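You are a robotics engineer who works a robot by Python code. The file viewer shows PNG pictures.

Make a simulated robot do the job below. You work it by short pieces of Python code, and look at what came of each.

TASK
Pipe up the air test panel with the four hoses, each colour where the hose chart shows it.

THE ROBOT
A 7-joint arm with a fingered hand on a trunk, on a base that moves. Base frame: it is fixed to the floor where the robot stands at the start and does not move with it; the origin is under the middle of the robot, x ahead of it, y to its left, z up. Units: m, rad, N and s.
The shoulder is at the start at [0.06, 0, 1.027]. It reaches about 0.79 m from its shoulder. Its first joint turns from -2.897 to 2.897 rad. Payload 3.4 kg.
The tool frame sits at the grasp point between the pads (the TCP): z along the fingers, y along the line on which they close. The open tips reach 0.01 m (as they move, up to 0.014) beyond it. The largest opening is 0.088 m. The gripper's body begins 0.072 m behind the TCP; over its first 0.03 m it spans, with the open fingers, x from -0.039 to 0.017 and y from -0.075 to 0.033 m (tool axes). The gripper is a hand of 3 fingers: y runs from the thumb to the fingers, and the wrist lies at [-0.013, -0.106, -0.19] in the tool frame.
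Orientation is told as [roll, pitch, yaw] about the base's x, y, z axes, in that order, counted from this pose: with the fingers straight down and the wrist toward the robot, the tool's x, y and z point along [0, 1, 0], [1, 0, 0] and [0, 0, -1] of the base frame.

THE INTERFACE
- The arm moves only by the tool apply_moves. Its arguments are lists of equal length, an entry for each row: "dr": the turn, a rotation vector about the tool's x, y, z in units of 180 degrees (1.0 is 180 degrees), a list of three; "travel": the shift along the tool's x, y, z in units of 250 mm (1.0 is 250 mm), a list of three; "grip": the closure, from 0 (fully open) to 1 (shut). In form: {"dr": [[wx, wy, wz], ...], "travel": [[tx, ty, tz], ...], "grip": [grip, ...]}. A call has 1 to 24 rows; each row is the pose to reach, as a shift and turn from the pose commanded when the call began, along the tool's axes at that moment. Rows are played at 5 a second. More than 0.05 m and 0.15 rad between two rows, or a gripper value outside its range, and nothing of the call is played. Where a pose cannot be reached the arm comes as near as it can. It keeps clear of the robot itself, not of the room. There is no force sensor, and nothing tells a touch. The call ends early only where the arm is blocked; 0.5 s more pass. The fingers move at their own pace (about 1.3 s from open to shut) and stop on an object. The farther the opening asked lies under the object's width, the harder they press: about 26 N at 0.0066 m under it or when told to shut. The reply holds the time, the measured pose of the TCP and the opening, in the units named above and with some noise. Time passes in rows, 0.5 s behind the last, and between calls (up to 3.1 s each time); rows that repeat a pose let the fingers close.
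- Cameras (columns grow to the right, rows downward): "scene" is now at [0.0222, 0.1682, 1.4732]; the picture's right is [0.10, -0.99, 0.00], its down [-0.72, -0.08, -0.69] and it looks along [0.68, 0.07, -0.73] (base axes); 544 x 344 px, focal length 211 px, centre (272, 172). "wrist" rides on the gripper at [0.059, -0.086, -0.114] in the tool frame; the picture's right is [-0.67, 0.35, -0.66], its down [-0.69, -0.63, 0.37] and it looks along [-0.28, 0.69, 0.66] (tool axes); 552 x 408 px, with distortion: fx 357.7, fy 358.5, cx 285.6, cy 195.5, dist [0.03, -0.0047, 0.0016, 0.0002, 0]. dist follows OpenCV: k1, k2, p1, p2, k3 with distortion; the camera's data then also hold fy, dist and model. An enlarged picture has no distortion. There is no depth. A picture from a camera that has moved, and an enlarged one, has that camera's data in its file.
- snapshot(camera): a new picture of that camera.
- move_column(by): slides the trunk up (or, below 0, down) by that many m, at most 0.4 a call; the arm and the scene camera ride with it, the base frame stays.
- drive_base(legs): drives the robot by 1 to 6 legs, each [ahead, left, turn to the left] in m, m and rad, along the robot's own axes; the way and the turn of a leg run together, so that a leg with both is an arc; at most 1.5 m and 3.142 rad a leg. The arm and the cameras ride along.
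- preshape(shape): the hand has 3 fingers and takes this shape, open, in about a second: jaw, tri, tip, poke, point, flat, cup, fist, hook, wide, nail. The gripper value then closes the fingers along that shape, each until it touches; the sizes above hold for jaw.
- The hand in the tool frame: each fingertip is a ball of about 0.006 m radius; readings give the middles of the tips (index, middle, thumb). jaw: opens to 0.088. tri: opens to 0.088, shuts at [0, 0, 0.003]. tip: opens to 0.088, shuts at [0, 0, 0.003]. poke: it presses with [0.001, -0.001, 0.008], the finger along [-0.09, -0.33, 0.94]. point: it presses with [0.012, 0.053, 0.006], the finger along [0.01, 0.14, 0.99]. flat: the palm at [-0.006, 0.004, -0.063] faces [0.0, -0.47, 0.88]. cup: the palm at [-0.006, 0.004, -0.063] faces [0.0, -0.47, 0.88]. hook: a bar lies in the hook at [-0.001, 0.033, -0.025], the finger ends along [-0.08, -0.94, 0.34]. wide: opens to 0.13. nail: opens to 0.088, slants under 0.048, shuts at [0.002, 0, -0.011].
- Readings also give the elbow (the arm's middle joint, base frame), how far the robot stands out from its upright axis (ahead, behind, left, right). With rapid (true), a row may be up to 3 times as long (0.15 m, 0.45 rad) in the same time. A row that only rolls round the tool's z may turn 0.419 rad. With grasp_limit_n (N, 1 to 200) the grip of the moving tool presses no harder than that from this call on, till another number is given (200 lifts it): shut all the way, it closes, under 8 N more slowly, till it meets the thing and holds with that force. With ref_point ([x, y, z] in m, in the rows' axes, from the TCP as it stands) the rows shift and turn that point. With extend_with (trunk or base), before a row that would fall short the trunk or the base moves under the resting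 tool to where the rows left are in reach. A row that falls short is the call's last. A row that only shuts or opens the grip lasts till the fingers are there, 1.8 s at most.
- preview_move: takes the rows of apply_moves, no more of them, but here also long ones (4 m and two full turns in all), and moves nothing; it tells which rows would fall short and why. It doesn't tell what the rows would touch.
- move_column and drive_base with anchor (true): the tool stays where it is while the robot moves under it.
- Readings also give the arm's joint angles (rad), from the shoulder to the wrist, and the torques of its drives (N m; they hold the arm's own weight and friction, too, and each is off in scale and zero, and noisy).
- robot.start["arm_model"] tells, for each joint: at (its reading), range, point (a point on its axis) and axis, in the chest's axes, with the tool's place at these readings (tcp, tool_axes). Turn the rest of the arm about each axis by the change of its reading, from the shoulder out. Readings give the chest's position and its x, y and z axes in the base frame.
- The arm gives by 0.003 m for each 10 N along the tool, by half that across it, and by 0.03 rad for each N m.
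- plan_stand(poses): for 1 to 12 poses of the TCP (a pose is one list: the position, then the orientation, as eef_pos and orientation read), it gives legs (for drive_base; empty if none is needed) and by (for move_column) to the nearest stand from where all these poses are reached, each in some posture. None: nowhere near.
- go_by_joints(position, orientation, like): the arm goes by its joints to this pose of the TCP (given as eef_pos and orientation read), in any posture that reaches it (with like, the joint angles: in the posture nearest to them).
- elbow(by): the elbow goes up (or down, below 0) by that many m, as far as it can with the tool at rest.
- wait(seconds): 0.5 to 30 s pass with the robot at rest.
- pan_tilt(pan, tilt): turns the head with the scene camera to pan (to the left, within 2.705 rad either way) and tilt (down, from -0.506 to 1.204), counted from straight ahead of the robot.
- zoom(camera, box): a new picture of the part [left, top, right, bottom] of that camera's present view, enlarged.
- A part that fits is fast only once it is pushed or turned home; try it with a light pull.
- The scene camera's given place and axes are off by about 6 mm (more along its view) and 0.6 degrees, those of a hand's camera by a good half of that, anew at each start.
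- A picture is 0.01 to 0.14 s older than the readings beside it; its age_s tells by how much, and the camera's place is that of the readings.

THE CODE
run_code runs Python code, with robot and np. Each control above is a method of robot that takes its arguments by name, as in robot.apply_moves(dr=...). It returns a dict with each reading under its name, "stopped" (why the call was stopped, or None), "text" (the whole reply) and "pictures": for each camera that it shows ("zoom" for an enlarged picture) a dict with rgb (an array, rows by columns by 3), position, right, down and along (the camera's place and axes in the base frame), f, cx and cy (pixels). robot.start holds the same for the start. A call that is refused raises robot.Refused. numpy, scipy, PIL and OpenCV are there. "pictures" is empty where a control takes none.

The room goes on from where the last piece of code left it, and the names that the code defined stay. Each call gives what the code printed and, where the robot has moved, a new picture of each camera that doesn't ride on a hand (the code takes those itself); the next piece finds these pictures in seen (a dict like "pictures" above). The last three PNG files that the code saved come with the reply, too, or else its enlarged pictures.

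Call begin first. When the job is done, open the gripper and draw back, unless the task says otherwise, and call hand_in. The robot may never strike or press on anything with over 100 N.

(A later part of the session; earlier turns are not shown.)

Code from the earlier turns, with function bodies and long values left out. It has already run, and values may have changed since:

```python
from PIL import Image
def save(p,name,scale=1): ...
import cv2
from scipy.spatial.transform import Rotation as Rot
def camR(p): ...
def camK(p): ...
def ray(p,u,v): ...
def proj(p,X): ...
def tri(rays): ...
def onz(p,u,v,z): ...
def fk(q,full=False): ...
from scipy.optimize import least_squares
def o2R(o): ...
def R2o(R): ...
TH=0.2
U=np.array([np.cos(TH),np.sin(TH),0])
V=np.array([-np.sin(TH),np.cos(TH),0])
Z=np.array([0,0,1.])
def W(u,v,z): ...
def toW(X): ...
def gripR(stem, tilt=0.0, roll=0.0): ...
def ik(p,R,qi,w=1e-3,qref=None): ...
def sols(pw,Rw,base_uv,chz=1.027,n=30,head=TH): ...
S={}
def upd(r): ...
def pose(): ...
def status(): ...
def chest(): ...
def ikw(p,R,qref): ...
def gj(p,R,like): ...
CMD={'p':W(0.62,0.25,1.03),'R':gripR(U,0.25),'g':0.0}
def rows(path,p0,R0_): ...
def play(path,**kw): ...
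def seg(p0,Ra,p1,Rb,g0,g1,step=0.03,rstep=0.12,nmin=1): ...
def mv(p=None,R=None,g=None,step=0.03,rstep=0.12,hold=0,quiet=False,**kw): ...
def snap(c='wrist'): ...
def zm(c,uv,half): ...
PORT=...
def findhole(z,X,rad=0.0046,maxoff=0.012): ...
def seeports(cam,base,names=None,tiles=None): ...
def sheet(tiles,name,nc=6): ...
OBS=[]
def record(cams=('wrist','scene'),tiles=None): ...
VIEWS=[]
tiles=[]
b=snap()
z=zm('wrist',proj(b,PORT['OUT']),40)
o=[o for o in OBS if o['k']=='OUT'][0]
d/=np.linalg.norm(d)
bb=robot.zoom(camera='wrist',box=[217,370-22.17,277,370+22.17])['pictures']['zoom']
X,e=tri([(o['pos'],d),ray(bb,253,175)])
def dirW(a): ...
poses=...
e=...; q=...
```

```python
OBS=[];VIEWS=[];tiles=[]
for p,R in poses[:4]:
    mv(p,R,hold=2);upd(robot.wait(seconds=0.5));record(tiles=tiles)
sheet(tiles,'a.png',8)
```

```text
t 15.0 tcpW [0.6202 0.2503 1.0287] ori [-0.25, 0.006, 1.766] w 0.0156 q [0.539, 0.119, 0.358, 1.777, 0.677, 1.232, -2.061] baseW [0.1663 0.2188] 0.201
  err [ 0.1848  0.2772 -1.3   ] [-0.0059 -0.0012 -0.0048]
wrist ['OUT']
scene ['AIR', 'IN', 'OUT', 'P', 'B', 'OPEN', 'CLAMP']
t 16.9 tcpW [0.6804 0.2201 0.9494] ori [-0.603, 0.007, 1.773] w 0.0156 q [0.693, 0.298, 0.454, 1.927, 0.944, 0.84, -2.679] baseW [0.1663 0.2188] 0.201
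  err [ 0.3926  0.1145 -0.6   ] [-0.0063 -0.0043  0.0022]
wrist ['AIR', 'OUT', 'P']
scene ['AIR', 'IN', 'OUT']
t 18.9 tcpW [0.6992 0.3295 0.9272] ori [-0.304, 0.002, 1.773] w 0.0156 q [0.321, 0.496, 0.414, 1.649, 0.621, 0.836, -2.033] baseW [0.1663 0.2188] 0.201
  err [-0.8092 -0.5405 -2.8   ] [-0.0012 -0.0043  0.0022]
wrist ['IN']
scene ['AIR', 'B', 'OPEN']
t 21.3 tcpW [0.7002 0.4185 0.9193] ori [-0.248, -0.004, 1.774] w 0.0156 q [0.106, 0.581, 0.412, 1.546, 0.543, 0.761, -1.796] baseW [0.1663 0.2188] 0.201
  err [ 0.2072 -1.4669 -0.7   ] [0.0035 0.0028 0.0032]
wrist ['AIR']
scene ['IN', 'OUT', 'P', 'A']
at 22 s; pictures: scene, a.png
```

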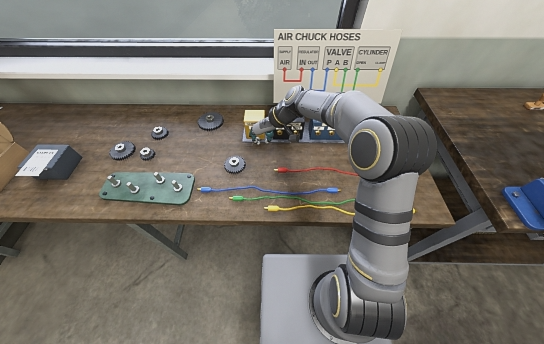

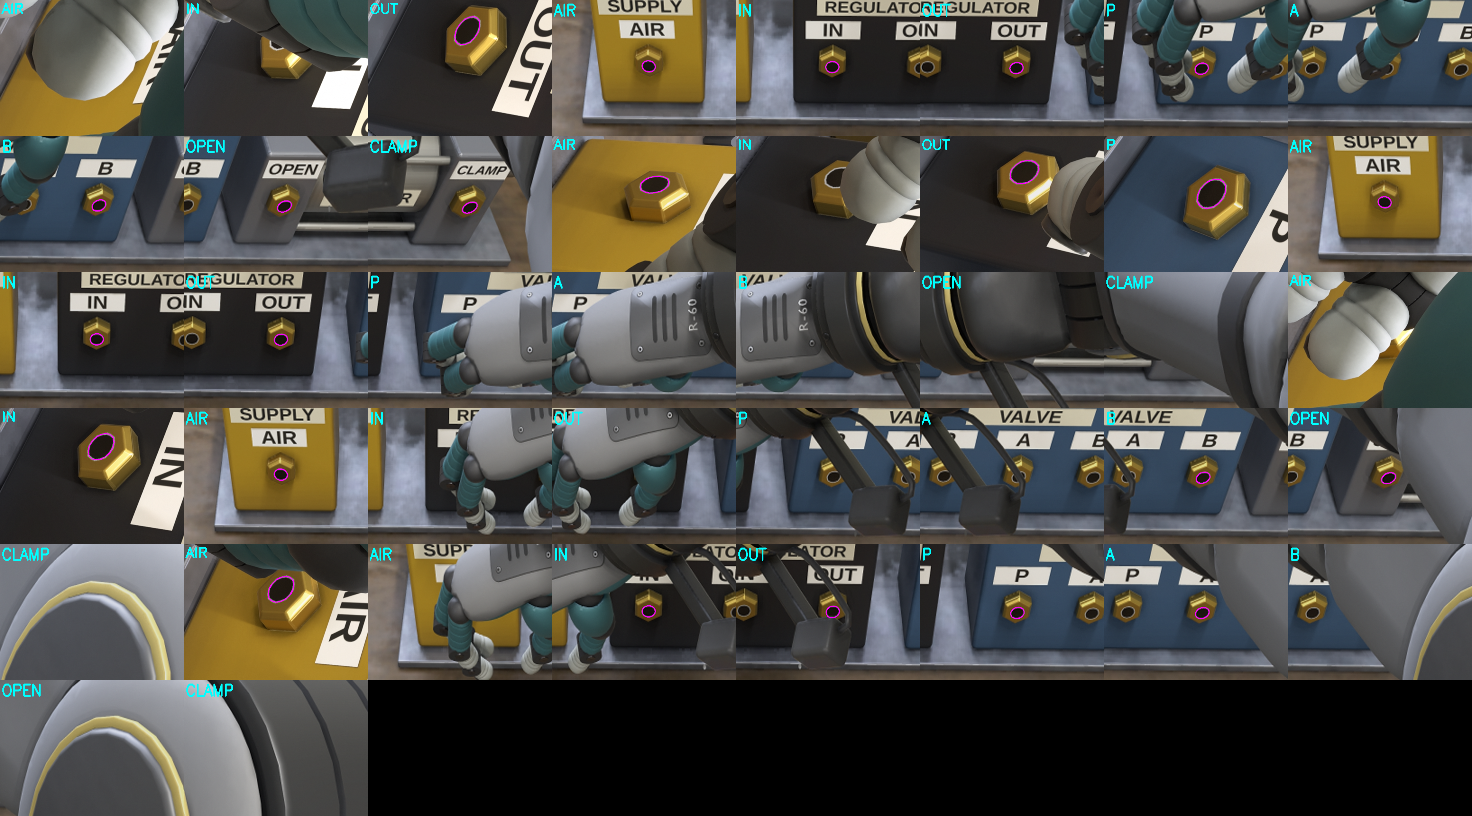

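```python
tiles=[]
poses2=[(W(0.70,0.40,0.95),gripR(dirW(-0.6),0.25)),
(W(0.70,0.36,0.90),gripR(dirW(-1.0),0.0,0.2)),
(W(0.70,0.24,0.90),gripR(dirW(-1.2),-0.1,0.2)),
(W(0.70,0.20,0.93),gripR(dirW(-0.6),0.3)),
(W(0.70,0.08,0.92),gripR(U,0.3)),
(W(0.70,0.14,0.93),gripR(dirW(0.4),0.5)),
(W(0.72,0.27,0.89),gripR(dirW(0.0),0.25))]
for p,R in poses2:
    path=seg(CMD['p'],CMD['R'],p,R,.8,.8)
    pv=robot.preview_move(**rows(path,CMD['p'],CMD['R']));print(pv['text'][:200])
    mv(p,R,hold=2);upd(robot.wait(seconds=0.5));record(tiles=tiles)
sheet(tiles,'a.png',10)
```

```text
every row is in reach
fingertips at the last pose, as now bent (base frame): [[0.609, 0.546, 0.945], [0.621, 0.541, 0.949], [0.601, 0.516, 0.947]]
t 23.4 tcpW [0.7003 0.3999 0.951 ] ori [-0.248, -0.004, 1.168] w 0.0156 q [-0.119, 0.335, 0.183, 1.761, 0.435, 0.438, -1.114] baseW [0.1663 0.2188] 0.201
  err [ 0.3157 -0.0591  1.    ] [ 0.0045  0.0003 -0.0028]
wrist ['AIR', 'IN']
scene ['AIR', 'OUT', 'P']
every row is in reach
fingertips at the last pose, as now bent (base frame): [[0.621, 0.505, 0.893], [0.631, 0.495, 0.894], [0.603, 0.481, 0.9]]
t 25.5 tcpW [0.6995 0.3603 0.9001] ori [0.003, 0.203, 0.772] w 0.0156 q [-0.251, 0.497, -0.052, 1.621, 0.311, 0.627, -0.574] baseW [0.1663 0.2188] 0.201
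  err [-0.4739  0.3078  0.1   ] [0.     0.0042 0.0006]
wrist ['AIR', 'OUT']
scene ['AIR', 'OUT', 'P']
every row is in reach
fingertips at the last pose, as now bent (base frame): [[0.647, 0.386, 0.894], [0.655, 0.375, 0.893], [0.624, 0.366, 0.9]]
t 27.5 tcpW [0.6985 0.2379 0.9003] ori [0.101, 0.2, 0.573] w 0.0156 q [0.04, 0.461, -0.054, 1.682, 0.475, 0.677, -0.737] baseW [0.1663 0.2188] 0.201
  err [-1.5184 -2.1252  0.3   ] [0.0008 0.0005 0.002 ]
wrist ['IN', 'OUT', 'A', 'B']
scene ['AIR', 'IN', 'OUT', 'A', 'B']
every row is in reach
fingertips at the last pose, as now bent (base frame): [[0.649, 0.35, 0.925], [0.661, 0.345, 0.93], [0.641, 0.32, 0.927]]
t 30.2 tcpW [0.6985 0.1995 0.9309] ori [-0.304, 0.003, 1.17] w 0.0156 q [0.433, 0.323, 0.246, 1.861, 0.784, 0.599, -1.868] baseW [0.1663 0.2188] 0.201
  err [-1.5399 -0.4856  0.9   ] [-0.0043 -0.0025 -0.0008]
wrist ['AIR', 'IN', 'OUT', 'A']
scene ['AIR', 'IN', 'OUT', 'OPEN']
every row is in reach
fingertips at the last pose, as now bent (base frame): [[0.664, 0.232, 0.915], [0.676, 0.234, 0.92], [0.674, 0.202, 0.917]]
t 33.3 tcpW [0.7005 0.0802 0.9189] ori [-0.303, -0.001, 1.768] w 0.0156 q [0.625, 0.73, 0.166, 1.264, 0.614, 1.304, -2.375] baseW [0.1663 0.2188] 0.201
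  err [ 0.5028  0.2308 -1.1   ] [ 0.0016 -0.0027 -0.0028]
wrist ['AIR', 'B']
scene ['AIR', 'IN', 'OUT', 'P', 'A', 'B', 'CLAMP']
every row is in reach
fingertips at the last pose, as now bent (base frame): [[0.648, 0.287, 0.924], [0.657, 0.294, 0.932], [0.668, 0.264, 0.927]]
t 35.0 tcpW [0.6992 0.14   0.9299] ori [-0.5, 0.002, 2.17] w 0.0156 q [0.63, 0.717, 0.288, 1.311, 0.593, 1.377, -2.723] baseW [0.1663 0.2188] 0.201
  err [-0.7536 -0.0287 -0.1   ] [-0.0017 -0.0011 -0.0008]
wrist ['P']
scene ['AIR', 'IN', 'OUT', 'P', 'A']
every row is in reach
fingertips at the last pose, as now bent (base frame): [[0.645, 0.422, 0.885], [0.658, 0.424, 0.889], [0.656, 0.392, 0.887]]
t 37.0 tcpW [0.7174 0.2703 0.8894] ori [-0.253, 0.0, 1.772] w 0.0156 q [0.321, 0.653, 0.271, 1.503, 0.637, 0.953, -2.135] baseW [0.1663 0.2188] 0.201
  err [-2.6069  0.2633 -0.6   ] [ 0.0006 -0.0029  0.0012]
wrist ['OUT']
scene ['AIR', 'IN', 'A', 'OPEN']
at 38 s; pictures: scene, a.png
```

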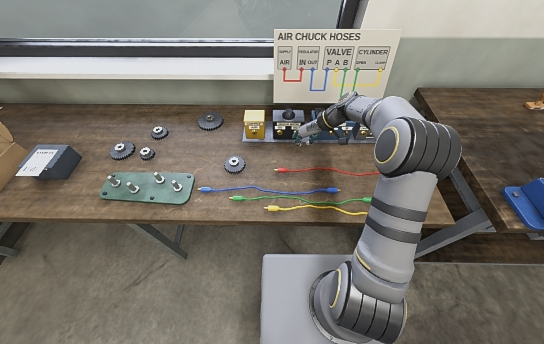

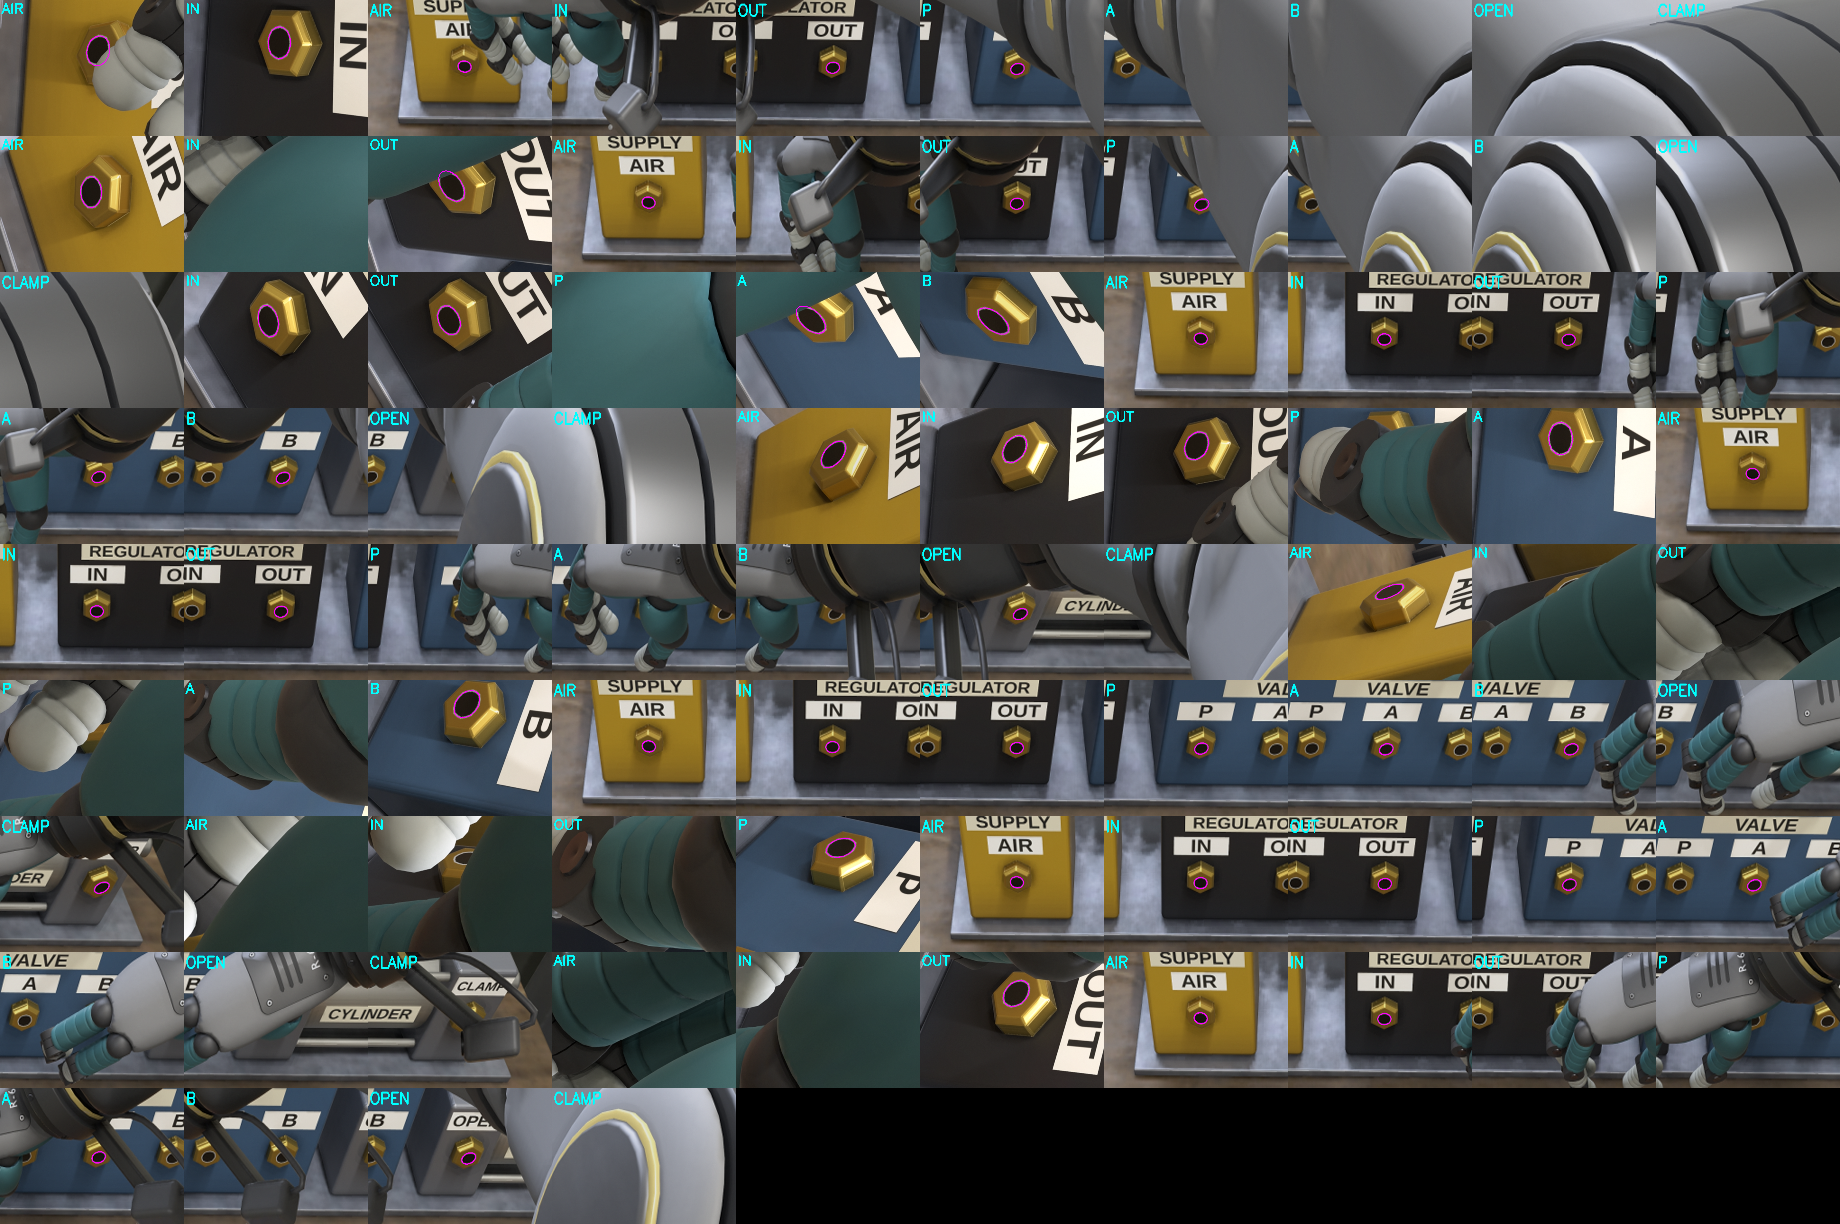

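```python
bad={(4,'wrist','AIR'),(5,'wrist','OUT'),(6,'wrist','A')}
names=list(PORT)
def BA(obs,line=True):
    def unpack(x):
        cw=x[:6];cs=x[6:12];P={k:x[12+3*i:15+3*i] for i,k in enumerate(names)};return cw,cs,P
    def res(x,raw=False):
        cw,cs,P=unpack(x);out=[]
        for o in obs:
            c=cw if o['cam']=='wrist' else cs
            R=o['R']@Rot.from_rotvec(c[3:]).as_matrix();pos=o['pos']+o['R']@c[:3]
            X=R.T@(P[o['k']]-pos);d=R.T@np.zeros(3)
            r=np.r_[o['x'],1];r/=np.linalg.norm(r)
            e=X-r*(X@r);out.append(e)
        out=np.array(out)
        if raw:return out
        wt=np.array([1/0.0004 if o['cam']=='wrist' else 1/0.0008 for o in obs])
        pri=np.r_[cw[:3]/0.003,cw[3:]/0.005,cs[:3]/0.006,cs[3:]/0.008]
        A=toW(np.array([P[k] for k in names]));M=np.c_[np.ones(8),A[:,1]]
        ru=A[:,0]-M@np.linalg.lstsq(M,A[:,0],rcond=None)[0];rz=A[:,2]-A[:,2].mean()
        s=0.0002 if line else 0.02
        return np.r_[(out*wt[:,None]).ravel(),pri,ru/s,rz/s]
    x0=np.r_[np.zeros(12),np.concatenate([PORT[k] for k in names])]
    s=least_squares(res,x0,x_scale=0.001)
    cov=np.linalg.inv(s.jac.T@s.jac)
    return unpack(s.x),res(s.x,True),np.sqrt(np.diag(cov))
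obs=[o for o in OBS if (o['view'],o['cam'],o['k']) not in bad]
for line in (False,True):
    (cw,cs,P),e,sd=BA(obs,line)
    print('cw',cw,'cs',cs,'sd',sd[:12])
    for k in names:print(k,toW(P[k]))
for o,ee in zip(obs,e):
    if o['cam']=='wrist':print(o['view'],o['k'],(ee*1000).round(2))
print('scene rms',np.sqrt(np.mean([ee@ee for o,ee in zip(obs,e) if o['cam']=='scene']))*1000)
```

```text
cw [-0.0008  0.0005 -0.0015 -0.0071 -0.0038 -0.0026] cs [-0.0032 -0.0016  0.0143 -0.0016 -0.0055  0.0012] sd [0.0008 0.0007 0.0007 0.002  0.0017 0.0013 0.0042 0.0045 0.0021 0.0053 0.0048 0.0018]
AIR [0.8069 0.4579 0.8503]
IN [0.8054 0.3562 0.8511]
OUT [0.8058 0.2905 0.8497]
P [0.8049 0.2037 0.8493]
A [0.8029 0.1492 0.8508]
B [0.8035 0.0937 0.8499]
OPEN [0.8023 0.0223 0.8501]
CLAMP [ 0.8008 -0.1133  0.85  ]
cw [-0.0007  0.0004 -0.0012 -0.0076 -0.0044 -0.0027] cs [-0.0026 -0.0014  0.0137 -0.0016 -0.0063  0.0007] sd [0.0007 0.0006 0.0007 0.0017 0.0016 0.0012 0.0041 0.0045 0.0019 0.0053 0.0046 0.0015]
AIR [0.8073 0.458  0.8499]
IN [0.8063 0.3564 0.8501]
OUT [0.8056 0.2903 0.8499]
P [0.8046 0.2036 0.8498]
A [0.804  0.1489 0.8499]
B [0.8035 0.0937 0.8499]
OPEN [0.8027 0.022  0.8499]
CLAMP [ 0.8013 -0.1136  0.8499]
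0 OUT [0.37 0.03 0.03]
1 AIR [-0.18 -0.42 -0.03]
1 OUT [-0.19  0.22 -0.08]
1 P [-0.25  0.38 -0.26]
2 IN [-0.52  0.19 -0.1 ]
3 AIR [-0.04  0.64 -0.23]
4 IN [-0.84 -0.44  0.12]
5 AIR [ 0.08 -0.94 -0.28]
6 IN [0.14 0.02 0.01]
6 OUT [0.11 0.28 0.04]
6 B [-0.07  0.01  0.03]
7 AIR [0.03 0.25 0.12]
7 IN [0.22 0.26 0.07]
7 OUT [0.04 0.59 0.04]
7 A [ 0.09  0.24 -0.1 ]
8 AIR [-0.04 -0.06 -0.  ]
8 B [ 0.02 -0.05  0.02]
9 P [0.88 0.02 0.11]
10 OUT [ 0.13 -1.22  0.46]
scene rms 0.14319795480957795
at 38 s; pictures: none, as the robot has not moved
```

```python
CW,CS=cw.copy(),cs.copy();PORT={k:P[k].copy() for k in names}
findhole.__defaults__=(0.0046,0.015)
def cal(p,cam):
    if p.get('cal'):return p
    c=CW if cam=='wrist' else CS
    Rg=camR(p);R=Rg@Rot.from_rotvec(c[3:]).as_matrix()
    q=dict(p);q.update(position=np.array(p['position'])+Rg@c[:3],right=R[:,0],down=R[:,1],along=R[:,2],cal=True,cam=cam);return q
def csnap(c):return cal(snap(c),c)
def look(c,X,size=0.04,base=None):
    b=base or csnap(c);d=((X-b['position'])@camR(b))[2]
    return cal(zm(c,proj(b,X),size*b['f']/d),c)
NP=dirW(-0.0105)
mv(W(0.66,0.30,0.90),gripR(dirW(0.7),0.17),g=0.5)
p,R=W(0.655,0.346,0.875),gripR(V,0.17)
print(robot.preview_move(**rows(seg(CMD['p'],CMD['R'],p,R,.5,.5),CMD['p'],CMD['R']))['text'])
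mv(p,R,hold=2)
a=look('wrist',W(0.655,0.346,0.809),0.05);b=look('scene',W(0.655,0.346,0.809),0.05)
save(a,'a.png',1.5);save(b,'b.png',1.5);save(snap(),'c.png')
```

```text
t 39.1 tcpW [0.6604 0.3004 0.8994] ori [-0.174, 0.003, 2.472] w 0.0411 q [0.232, 0.735, 0.304, 1.33, 0.394, 1.422, -2.424] baseW [0.1663 0.2188] 0.201
  err [ 0.4408  0.3782 -0.6   ] [ 0.0013 -0.0048  0.0012]
every row is in reach
fingertips at the last pose, as now bent (base frame): [[0.548, 0.46, 0.87], [0.544, 0.473, 0.873], [0.6, 0.475, 0.872]]
t 41.2 tcpW [0.6553 0.3456 0.8747] ori [-0.173, -0.004, -2.945] w 0.0411 q [-0.028, 1.061, 0.368, 0.857, 0.007, 1.848, -2.88] baseW [0.1663 0.2188] 0.201
  err [ 0.3222 -0.4035 -0.3   ] [ 0.0022  0.0045 -0.0034]
at 41 s; pictures: scene, a.png, b.png, c.png
```

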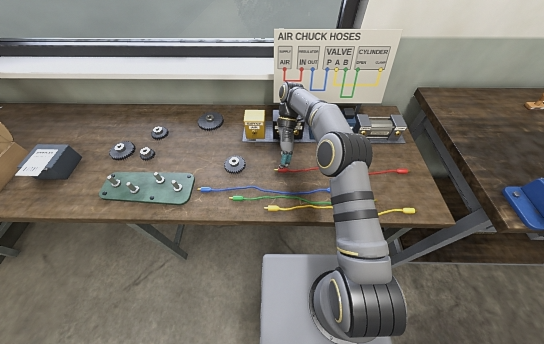

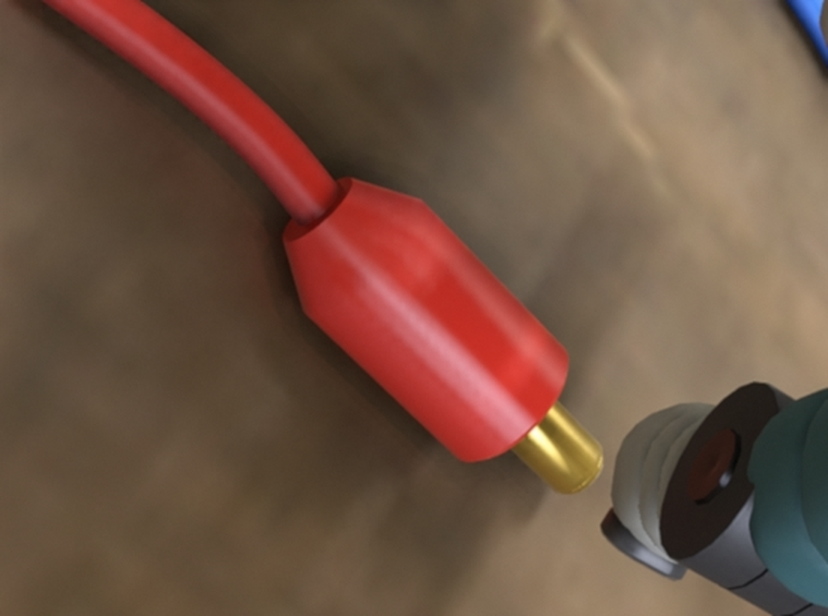

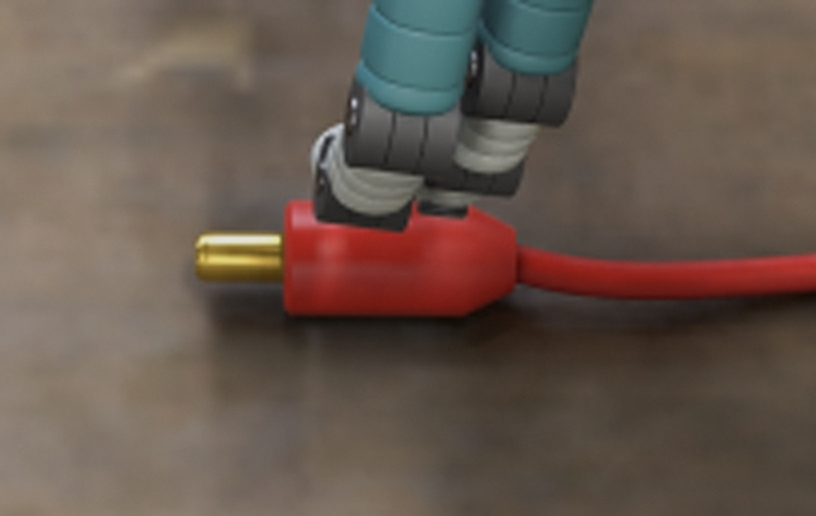

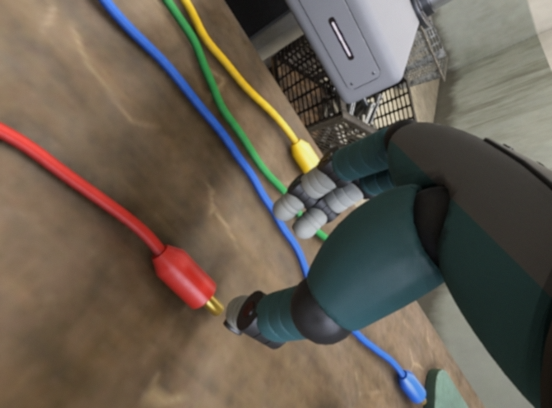

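```python
from scipy.ndimage import map_coordinates,gaussian_filter
DIM=dict(rb=0.009,Lc=0.030,Lb=0.038,rt=0.0055,rs=0.0038,Ls=0.014)
def basis(a):
    a=a/np.linalg.norm(a);e1=np.cross(Z,a);e1/=np.linalg.norm(e1);return a,e1,np.cross(a,e1)
def fproj(p,X):
    c=(X-p['position'])@np.stack([p['right'],p['down'],p['along']],1)
    return np.stack([c[...,0]/c[...,2]*p['f']+p['cx'],c[...,1]/c[...,2]*p['f']+p['cy']],-1)-0.5
ANG=np.linspace(0,2*np.pi,48,endpoint=False)
def hulls(p,F,a,D):
    a,e1,e2=basis(a);circ=np.cos(ANG)[:,None]*e1+np.sin(ANG)[:,None]*e2;out=[]
    for prof in ([(0,D['rb']-0.0007),(-0.0007,D['rb']),(-D['Lc'],D['rb']),(-D['Lb'],D['rt'])],[(0,D['rs']),(D['Ls']-0.0008,D['rs']),(D['Ls'],D['rs']-0.0007)]):
        uv=fproj(p,np.concatenate([F+s*a+r*circ for s,r in prof]))
        idx=cv2.convexHull(uv.astype(np.float32),returnPoints=False)[:,0];out.append(uv[idx])
    return out
def sdist(H,P):
    A=H;B=np.roll(H,-1,0);d=B-A;L=np.linalg.norm(d,axis=1);ok=L>1e-6;A=A[ok];d=d[ok]/L[ok,None]
    n=np.stack([d[:,1],-d[:,0]],1);n*=np.sign(((A-H.mean(0))*n).sum(1))[:,None]
    s=((P[:,None,:]-A[None])*n[None]).sum(2);return s.max(1),n[s.argmax(1)]
def samp(H,step):
    C=np.vstack([H,H[:1]]);s=np.r_[0,np.cumsum(np.linalg.norm(np.diff(C,axis=0),axis=1))];t=np.arange(0,s[-1],step)
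    return np.stack([np.interp(t,s,C[:,0]),np.interp(t,s,C[:,1])],1)
CH={'red':(1,-.5,-.5),'blue':(-.5,-.5,1),'green':(-.5,1,-.5),'yellow':(.5,.5,-1),'brass':(.5,.5,-1)}
def edges(p,F,a,col,D,rng,stem=True):
    Hs=hulls(p,F,a,D);ppm=p['f']/((F-p['position'])@p['along']);out=[]
    for part,(H,c) in enumerate(zip(Hs,(col,'brass'))):
        if part==1 and not stem: out.append(np.zeros((0,2)));continue
        key='_'+c
        if key not in p:p[key]=gaussian_filter(p['rgb'].astype(float)@np.array(CH[c]),max(1.0,0.0002*ppm))
        L=p[key];P=samp(H,0.0007*ppm);_,n=sdist(H,P)
        if part==1: k=sdist(Hs[0],P)[0]>0.001*ppm;P=P[k];n=n[k]
        ts=np.linspace(-rng,rng,41)*ppm;h=0.0003*ppm
        def at(t):xy=P[:,None,:]+t[...,None]*n[:,None,:];return map_coordinates(L,[xy[...,1],xy[...,0]],order=1,mode='nearest')
        g=at(ts[None]-h)-at(ts[None]+h);j=g.argmax(1);ok=(j>0)&(j<40);j=np.clip(j,1,39);i=np.arange(len(P))
        den=g[i,j-1]-2*g[i,j]+g[i,j+1];t=ts[j]+(ts[1]-ts[0])*0.5*(g[i,j-1]-g[i,j+1])/np.where(abs(den)<1e-9,-1e-9,den)
        ins=at((t-0.0008*ppm)[:,None])[:,0];outs=at((t+0.0008*ppm)[:,None])[:,0]
        ok&=(g[i,j]>8)&(ins>30)&(ins-outs>15)
        E=P+t[:,None]*n
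        ok&=(E[:,0]>2)&(E[:,1]>2)&(E[:,0]<L.shape[1]-3)&(E[:,1]<L.shape[0]-3)
        out.append(E[ok])
    return out,ppm
def axis_of(h,e):return np.array([np.cos(e)*np.cos(h),np.cos(e)*np.sin(h),np.sin(e)])
def fitplug(ps,F,a,col,fitdim=False,rngs=(0.004,0.003,0.002,0.0012,0.0008),prior=None,stem=True,verbose=True):
    D=dict(DIM);x=np.r_[F,np.arctan2(a[1],a[0]),np.arcsin(a[2]/np.linalg.norm(a))];keys=list(D)
    if fitdim:x=np.r_[x,[D[k] for k in keys]]
    for rng in rngs:
        E=[edges(p,x[:3],axis_of(*x[3:5]),col,D,rng,stem) for p in ps]
        def res(y):
            Dd=dict(zip(keys,y[5:])) if fitdim else D;r=[]
            for p,(Es,ppm) in zip(ps,E):
                for H,e in zip(hulls(p,y[:3],axis_of(*y[3:5]),Dd),Es):
                    if len(e):r.append(sdist(H,e)[0]/ppm*1000)
            r=np.concatenate(r);c=max(0.15,rng*200)
            r=np.sign(r)*c*np.sqrt(np.log1p((r/c)**2))
            if prior is not None:r=np.r_[r,prior(y[:3],axis_of(*y[3:5]))]
            return r
        s=least_squares(res,x,x_scale=np.r_[[1e-3]*3,0.03,0.03,[1e-3]*(len(x)-5)],diff_step=None,max_nfev=30);x=s.x
        if fitdim:D=dict(zip(keys,x[5:]))
    if verbose:print('fit F',toW(x[:3]),'head %.3f elev %.3f'%(x[3]-TH,x[4]),'n',[(len(e[0][0]),len(e[0][1])) for e in E],'med res',np.median(abs(s.fun)).round(3))
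    for p,e in zip(ps,E):p['_E']=e[0]
    return x[:3],axis_of(*x[3:5]),D
def overlay(ps,F,a,name,D=None,extra=(),sc=1.5):
    ims=[]
    for p in ps:
        im=cv2.resize(p['rgb'],None,fx=sc,fy=sc,interpolation=cv2.INTER_CUBIC)
        f=lambda uv:np.round(((uv+.5)*sc-.5)*8).astype(np.int32)
        for H in hulls(p,F,a,D or DIM):cv2.polylines(im,[f(H)],True,(0,255,255),1,cv2.LINE_AA,3)
        for e in p.get('_E',[]):
            for q in f(e):cv2.circle(im,tuple(int(v) for v in q),10,(255,0,255),-1,cv2.LINE_AA,3)
        for X in extra:cv2.polylines(im,[f(fproj(p,X))],True,(0,255,0),1,cv2.LINE_AA,3)
        ims.append(im)
    h=max(i.shape[0] for i in ims)
    Image.fromarray(np.hstack([np.pad(i,((0,h-i.shape[0]),(0,0),(0,0))) for i in ims])).save(name)
pa,pb=a,b
T,e=tri([ray(pa,581/1.5,472/1.5),ray(pb,198/1.5,257/1.5)]);Rr,e2=tri([ray(pa,318/1.5,208/1.5),ray(pb,518/1.5,265/1.5)])
print(toW(T),e,toW(Rr),e2,np.linalg.norm(T-Rr))
ax=(T-Rr)/np.linalg.norm(T-Rr)
F,ax,D=fitplug([pa,pb],T-0.014*ax,ax,'red',fitdim=True,rngs=(.003,.002,.0012,.0008,.0008));print(D)
overlay([pa,pb],F,ax,'a.png',D)
```

```text
[0.6549 0.3786 0.8089] [0.00019681268152577363, 0.00019681268152567374] [0.654  0.3289 0.8086] [0.00015589830247050222, 0.0001558983024702462] 0.04971697714191643
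fit F [0.6549 0.3649 0.8093] head 1.558 elev 0.002 n [(140, 34), (108, 46)] med res 0.066
{'rb': np.float64(0.00892645472141838), 'Lc': np.float64(0.027804799753308213), 'Lb': np.float64(0.035554580802063314), 'rt': np.float64(0.005143056564521669), 'rs': np.float64(0.003831252743897313), 'Ls': np.float64(0.013685089873432539)}
at 41 s; pictures: a.png
```

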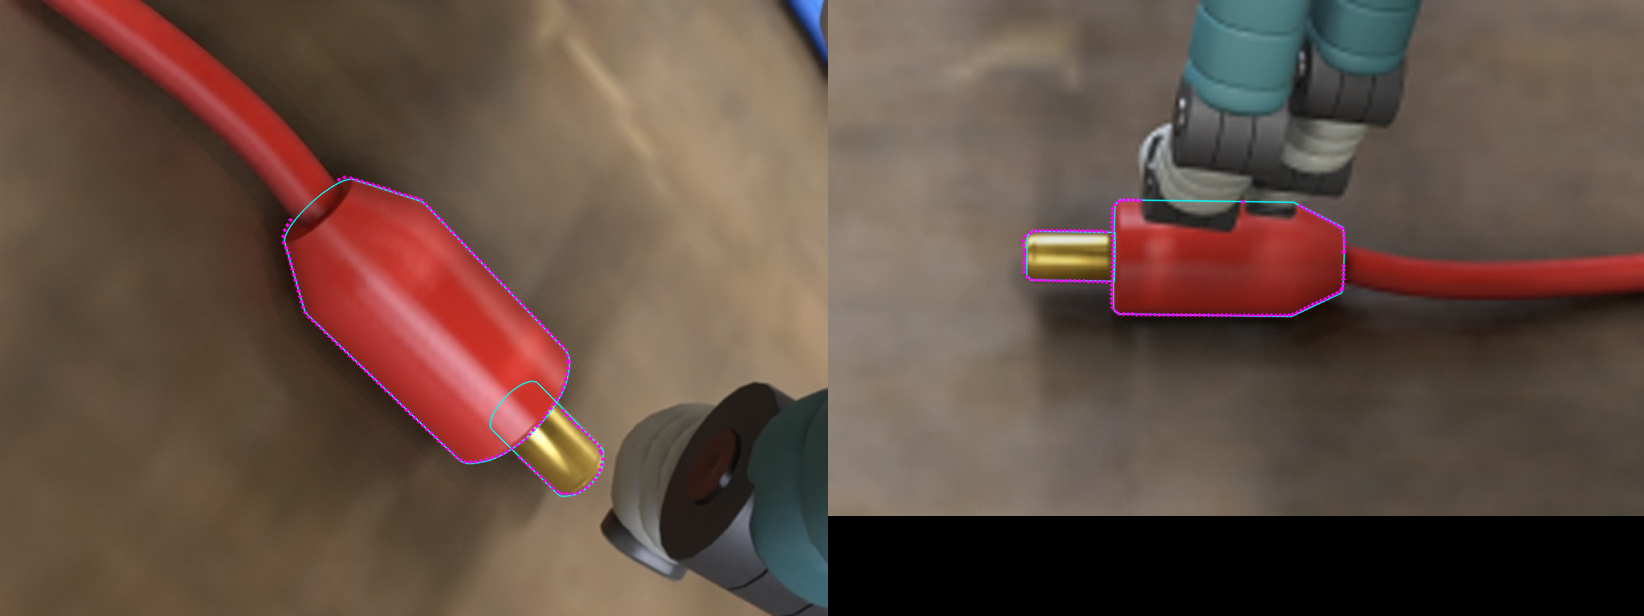

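```python
DIM=dict(rb=0.00893,Lc=0.0278,Lb=0.0357,rt=0.0051,rs=0.00385,Ls=0.0138)
print(S['fingertips'])
def fine(p,R,n=2,tol=0.0004,g=None,step=0.01):
    mv(p,R,g=g,step=step,hold=2,quiet=True)
    for i in range(n):
        P,Q=pose();e=p-P;er=Rot.from_matrix(R@Q.T).as_rotvec()
        if np.linalg.norm(e)<tol or S.get('stopped'):break
        if np.linalg.norm(e)>0.005:print('large error',toW(e));break
        mv(CMD['p']+e,Rot.from_rotvec(0.7*er).as_matrix()@CMD['R'],hold=2,quiet=True)
    P,Q=pose();status();print('  err',toW(P-p)*1000,Rot.from_matrix(Q@R.T).as_rotvec())
TILT=0.17
def grasp_pose(F,ax,back=0.0185,dz=0.004):
    h=np.array([ax[0],ax[1],0]);h/=np.linalg.norm(h)
    return F-back*ax+dz*Z,gripR(h,TILT)
gp,gR=grasp_pose(F,ax)
fine(gp+0.02*Z,gR,n=1,g=0.55)
fine(gp,gR,step=0.005)
print(S['fingertips'],S['joint torques'])
pa=look('wrist',F-0.012*ax,0.045);pb=look('scene',F-0.012*ax,0.045)
overlay([pa,pb],F,ax,'a.png')
```

```text
[[0.0048, 0.0273, 0.0032], [-0.0092, 0.0284, 0.0034], [-0.0003, -0.0283, 0.0034]]
t 44.0 tcpW [0.6543 0.3478 0.8334] ori [-0.171, -0.006, -2.955] w 0.0395 q [-0.033, 1.134, 0.361, 0.862, -0.007, 1.773, -2.889] baseW [0.1663 0.2188] 0.201
  err [-0.2874  1.4101  0.1752] [-0.0001  0.0061 -0.0004]
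t 46.9 tcpW [0.655  0.346  0.8131] ori [-0.172, 0.0, -2.955] w 0.0395 q [-0.03, 1.162, 0.356, 0.876, -0.017, 1.726, -2.902] baseW [0.1663 0.2188] 0.201
  err [ 0.3549 -0.4547 -0.1248] [ 0.002   0.0004 -0.0004]
[[0.0054, 0.0263, 0.0036], [-0.0095, 0.0262, 0.003], [0.0002, -0.0266, 0.0027]] [-0.16, -13.24, 1.72, -4.25, 0.14, 0.38, 0.05]
at 47 s; pictures: scene, a.png
```

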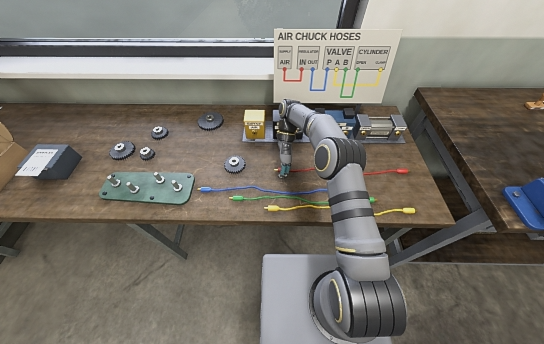

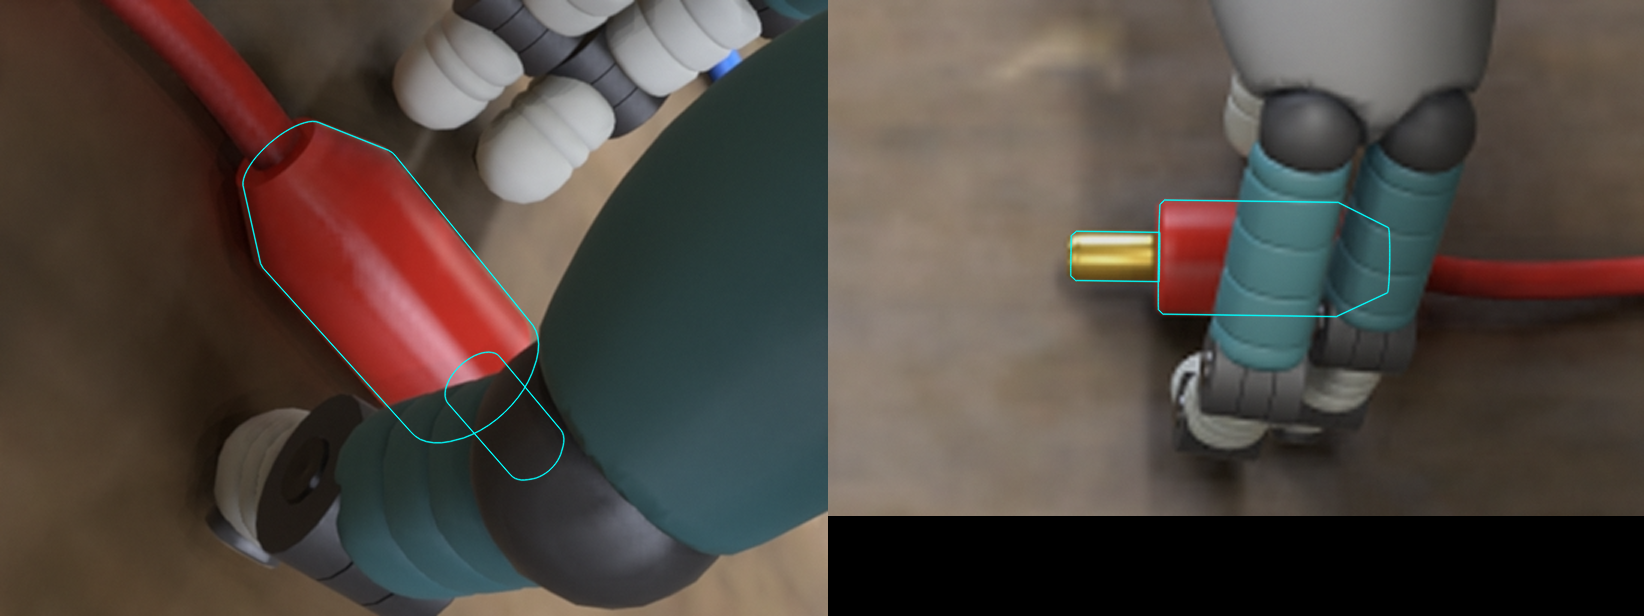

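```python
def grip(gs,**kw):
    r=play([(CMD['p'],CMD['R'],g) for g in gs],**kw);print('w',S['gripper_width'],S['fingertips']);return r
grip([0.62,0.68,0.74,0.78,0.82,0.86,0.92,1,1,1])
mv(CMD['p']+0.03*Z,step=0.008,hold=2);print(S['fingertips'])
P_,Q_=pose();Fh=gR.T@(F-gp);ah=gR.T@ax
def measure(col,Fh,ah,name='a.png',size=0.04,cams=('wrist','scene'),prior=None,**kw):
    P_,Q_=pose();F=P_+Q_@Fh;a=Q_@ah
    ps=[look(c,F-0.010*a,size) for c in cams]
    F,a,_=fitplug(ps,F,a,col,prior=prior,**kw);overlay(ps,F,a,name)
    Fh=Q_.T@(F-P_);ah=Q_.T@a;print('in hand',Fh,ah);return Fh,ah,ps
print(Fh,ah)
Fh,ah,ps=measure('red',Fh,ah)
```

```text
w 0.0143 [[0.009, 0.0112, 0.002], [-0.0085, 0.014, 0.0029], [0.0004, -0.0099, 0.0008]]
t 51.4 tcpW [0.6546 0.346  0.8432] ori [-0.172, 0.0, -2.955] w 0.0136 q [-0.023, 1.103, 0.368, 0.885, -0.009, 1.773, -2.887] baseW [0.1663 0.2188] 0.201
  err [-0.2662 -0.3801 -0.0743] [ 0.0047  0.0009 -0.001 ]
[[0.008, 0.0107, 0.0016], [-0.0091, 0.0131, 0.0025], [0.0007, -0.0094, 0.0011]]
[-0.0176 -0.      0.007 ] [-0.9859  0.      0.1676]
fit F [0.6561 0.3615 0.8388] head 1.445 elev 0.091 n [(72, 0), (12, 10)] med res 0.089
in hand [-0.0145 -0.0013  0.007 ] [-0.9906 -0.1113  0.08  ]
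at 52 s; pictures: scene, a.png
```

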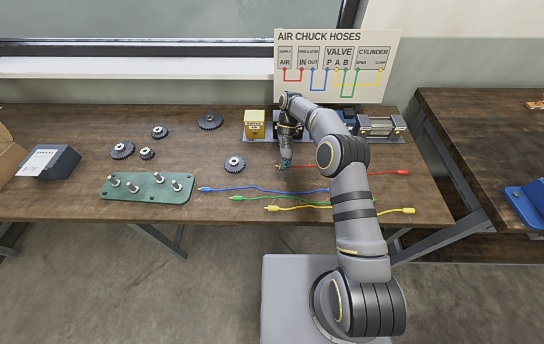

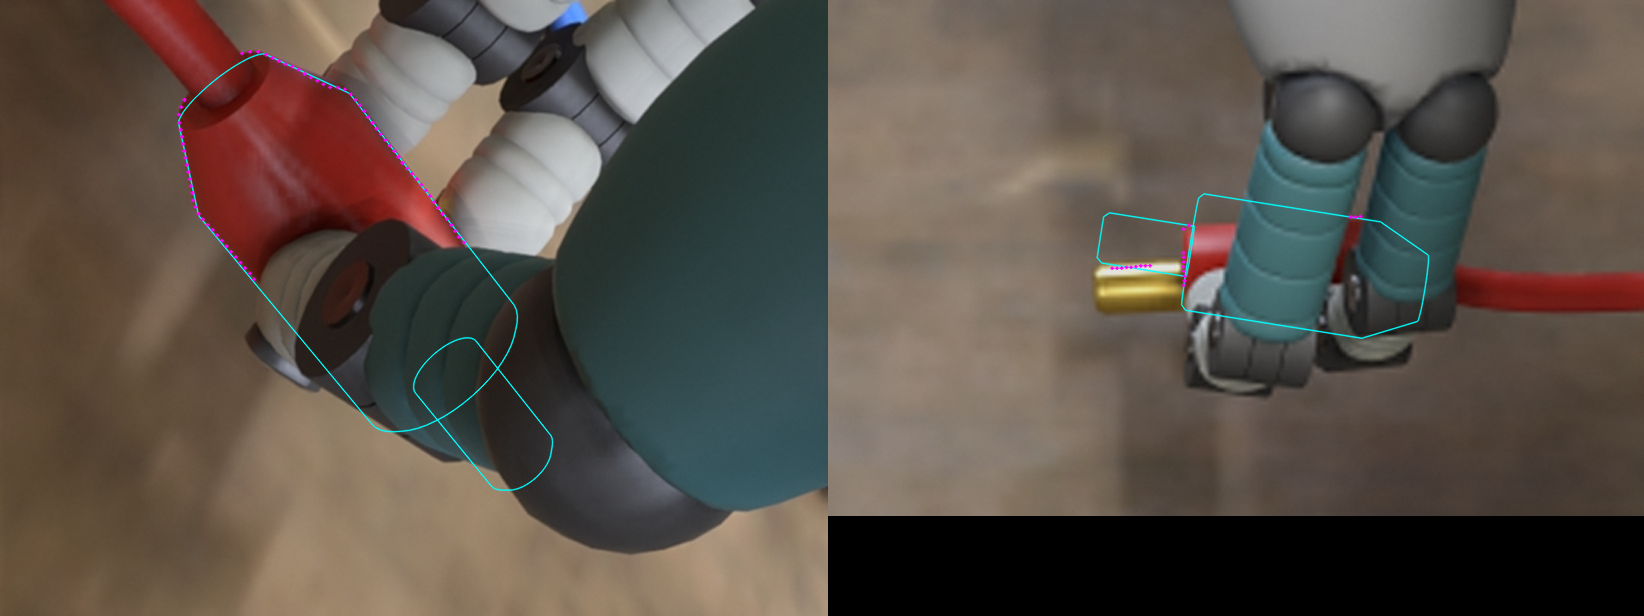

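```python
Rr,e2=tri([ray(ps[0],224/1.5,92/1.5),ray(ps[1],(1430-828)/1.5,283/1.5)]);print(toW(Rr),e2)
o,d=ray(ps[1],(1096-828)/1.5,287/1.5);T=o+d*((Rr-o)@d);a_=(T-Rr)/np.linalg.norm(T-Rr)
F_,a_,_=fitplug(ps,Rr+0.0357*a_,a_,'red',rngs=(.002,.0015,.001,.0008));overlay(ps,F_,a_,'a.png')
P_,Q_=pose();Fh=Q_.T@(F_-P_);ah=Q_.T@a_;print(Fh,ah,'axis at x=0',Fh-ah*Fh[0]/ah[0])
```

```text
[0.6523 0.3255 0.8363] [0.0004344911146732539, 0.00043449111467328173]
fit F [0.6528 0.362  0.8349] head 1.577 elev -0.066 n [(70, 0), (26, 46)] med res 0.093
[-0.0143  0.002   0.0109] [-0.9716  0.0197  0.2359] axis at x=0 [0.     0.0017 0.0075]
at 52 s; pictures: a.png
```

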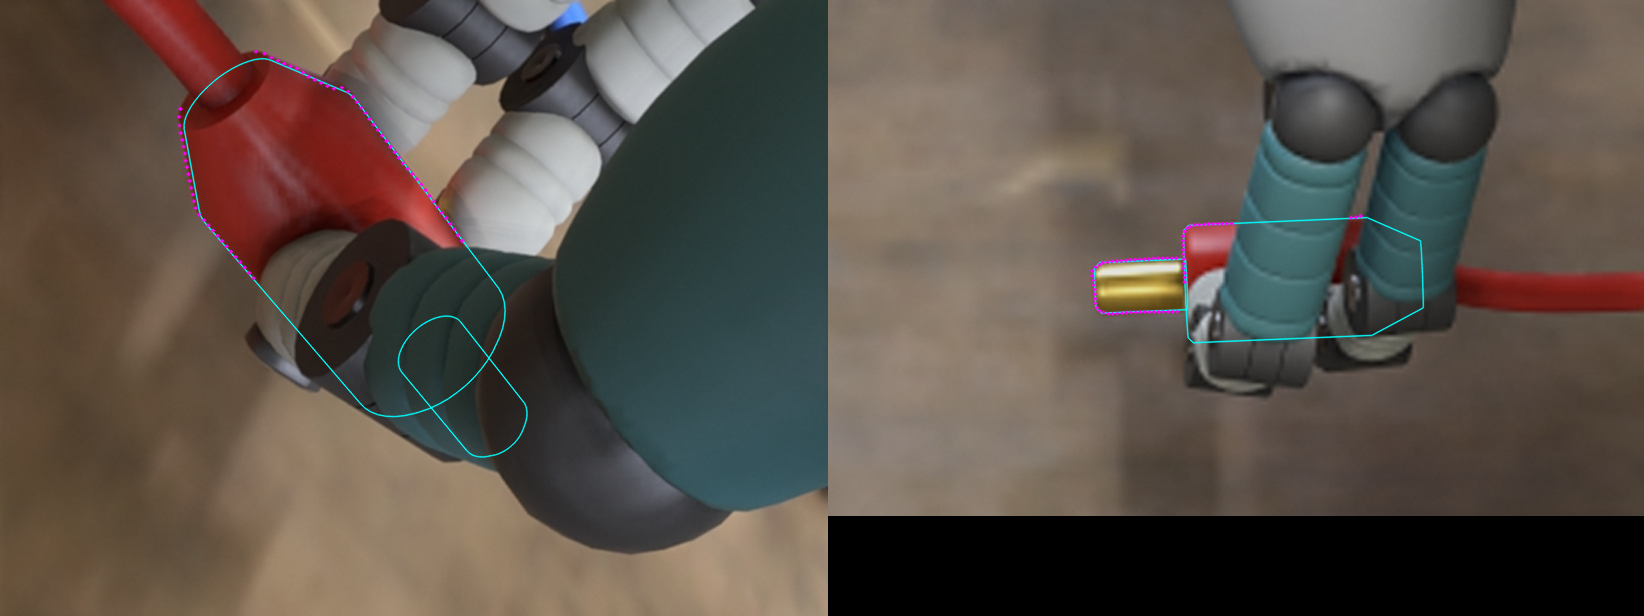

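```python
mv(CMD['p']-0.0255*Z,step=0.006,hold=2)
grip([0.85,0.8,0.75,0.65,0.55,0.55,0.55])
mv(CMD['p']+0.06*Z,step=0.015,hold=2)
def measure_table(col,F,ax,name='a.png',cams=('wrist','scene'),size=0.05,rngs=(0.005,0.004,0.003,0.002,0.0012,0.0008)):
    ps=[look(c,F-0.012*ax,size) for c in cams]
    pri=lambda F,a:np.r_[(F[2]-0.809)/0.002,a[2]/0.02]
    F,ax,_=fitplug(ps,F,ax,col,rngs=rngs,prior=pri);overlay(ps,F,ax,name);return F,ax,ps
F,ax,ps=measure_table('red',F_*[1,1,0]+0.809*Z,V)
```

```text
t 53.5 tcpW [0.6545 0.3457 0.8183] ori [-0.172, 0.0, -2.955] w 0.0136 q [-0.026, 1.15, 0.363, 0.883, -0.019, 1.731, -2.899] baseW [0.1663 0.2188] 0.201
  err [-0.3457 -0.7721  0.5257] [ 0.0047  0.0009 -0.001 ]
w 0.0395 [[0.0053, 0.026, 0.0034], [-0.0091, 0.0261, 0.0035], [-0.0001, -0.0257, 0.0014]]
t 57.4 tcpW [0.6544 0.3468 0.8792] ori [-0.172, 0.0, -2.955] w 0.0395 q [-0.019, 1.049, 0.387, 0.871, 0.0, 1.84, -2.862] baseW [0.1663 0.2188] 0.201
  err [-0.4212  0.3656  1.4257] [ 0.0047  0.0009 -0.001 ]
fit F [0.6529 0.3631 0.8094] head 1.606 elev 0.002 n [(142, 34), (139, 45)] med res 0.092
at 57 s; pictures: scene, a.png
```

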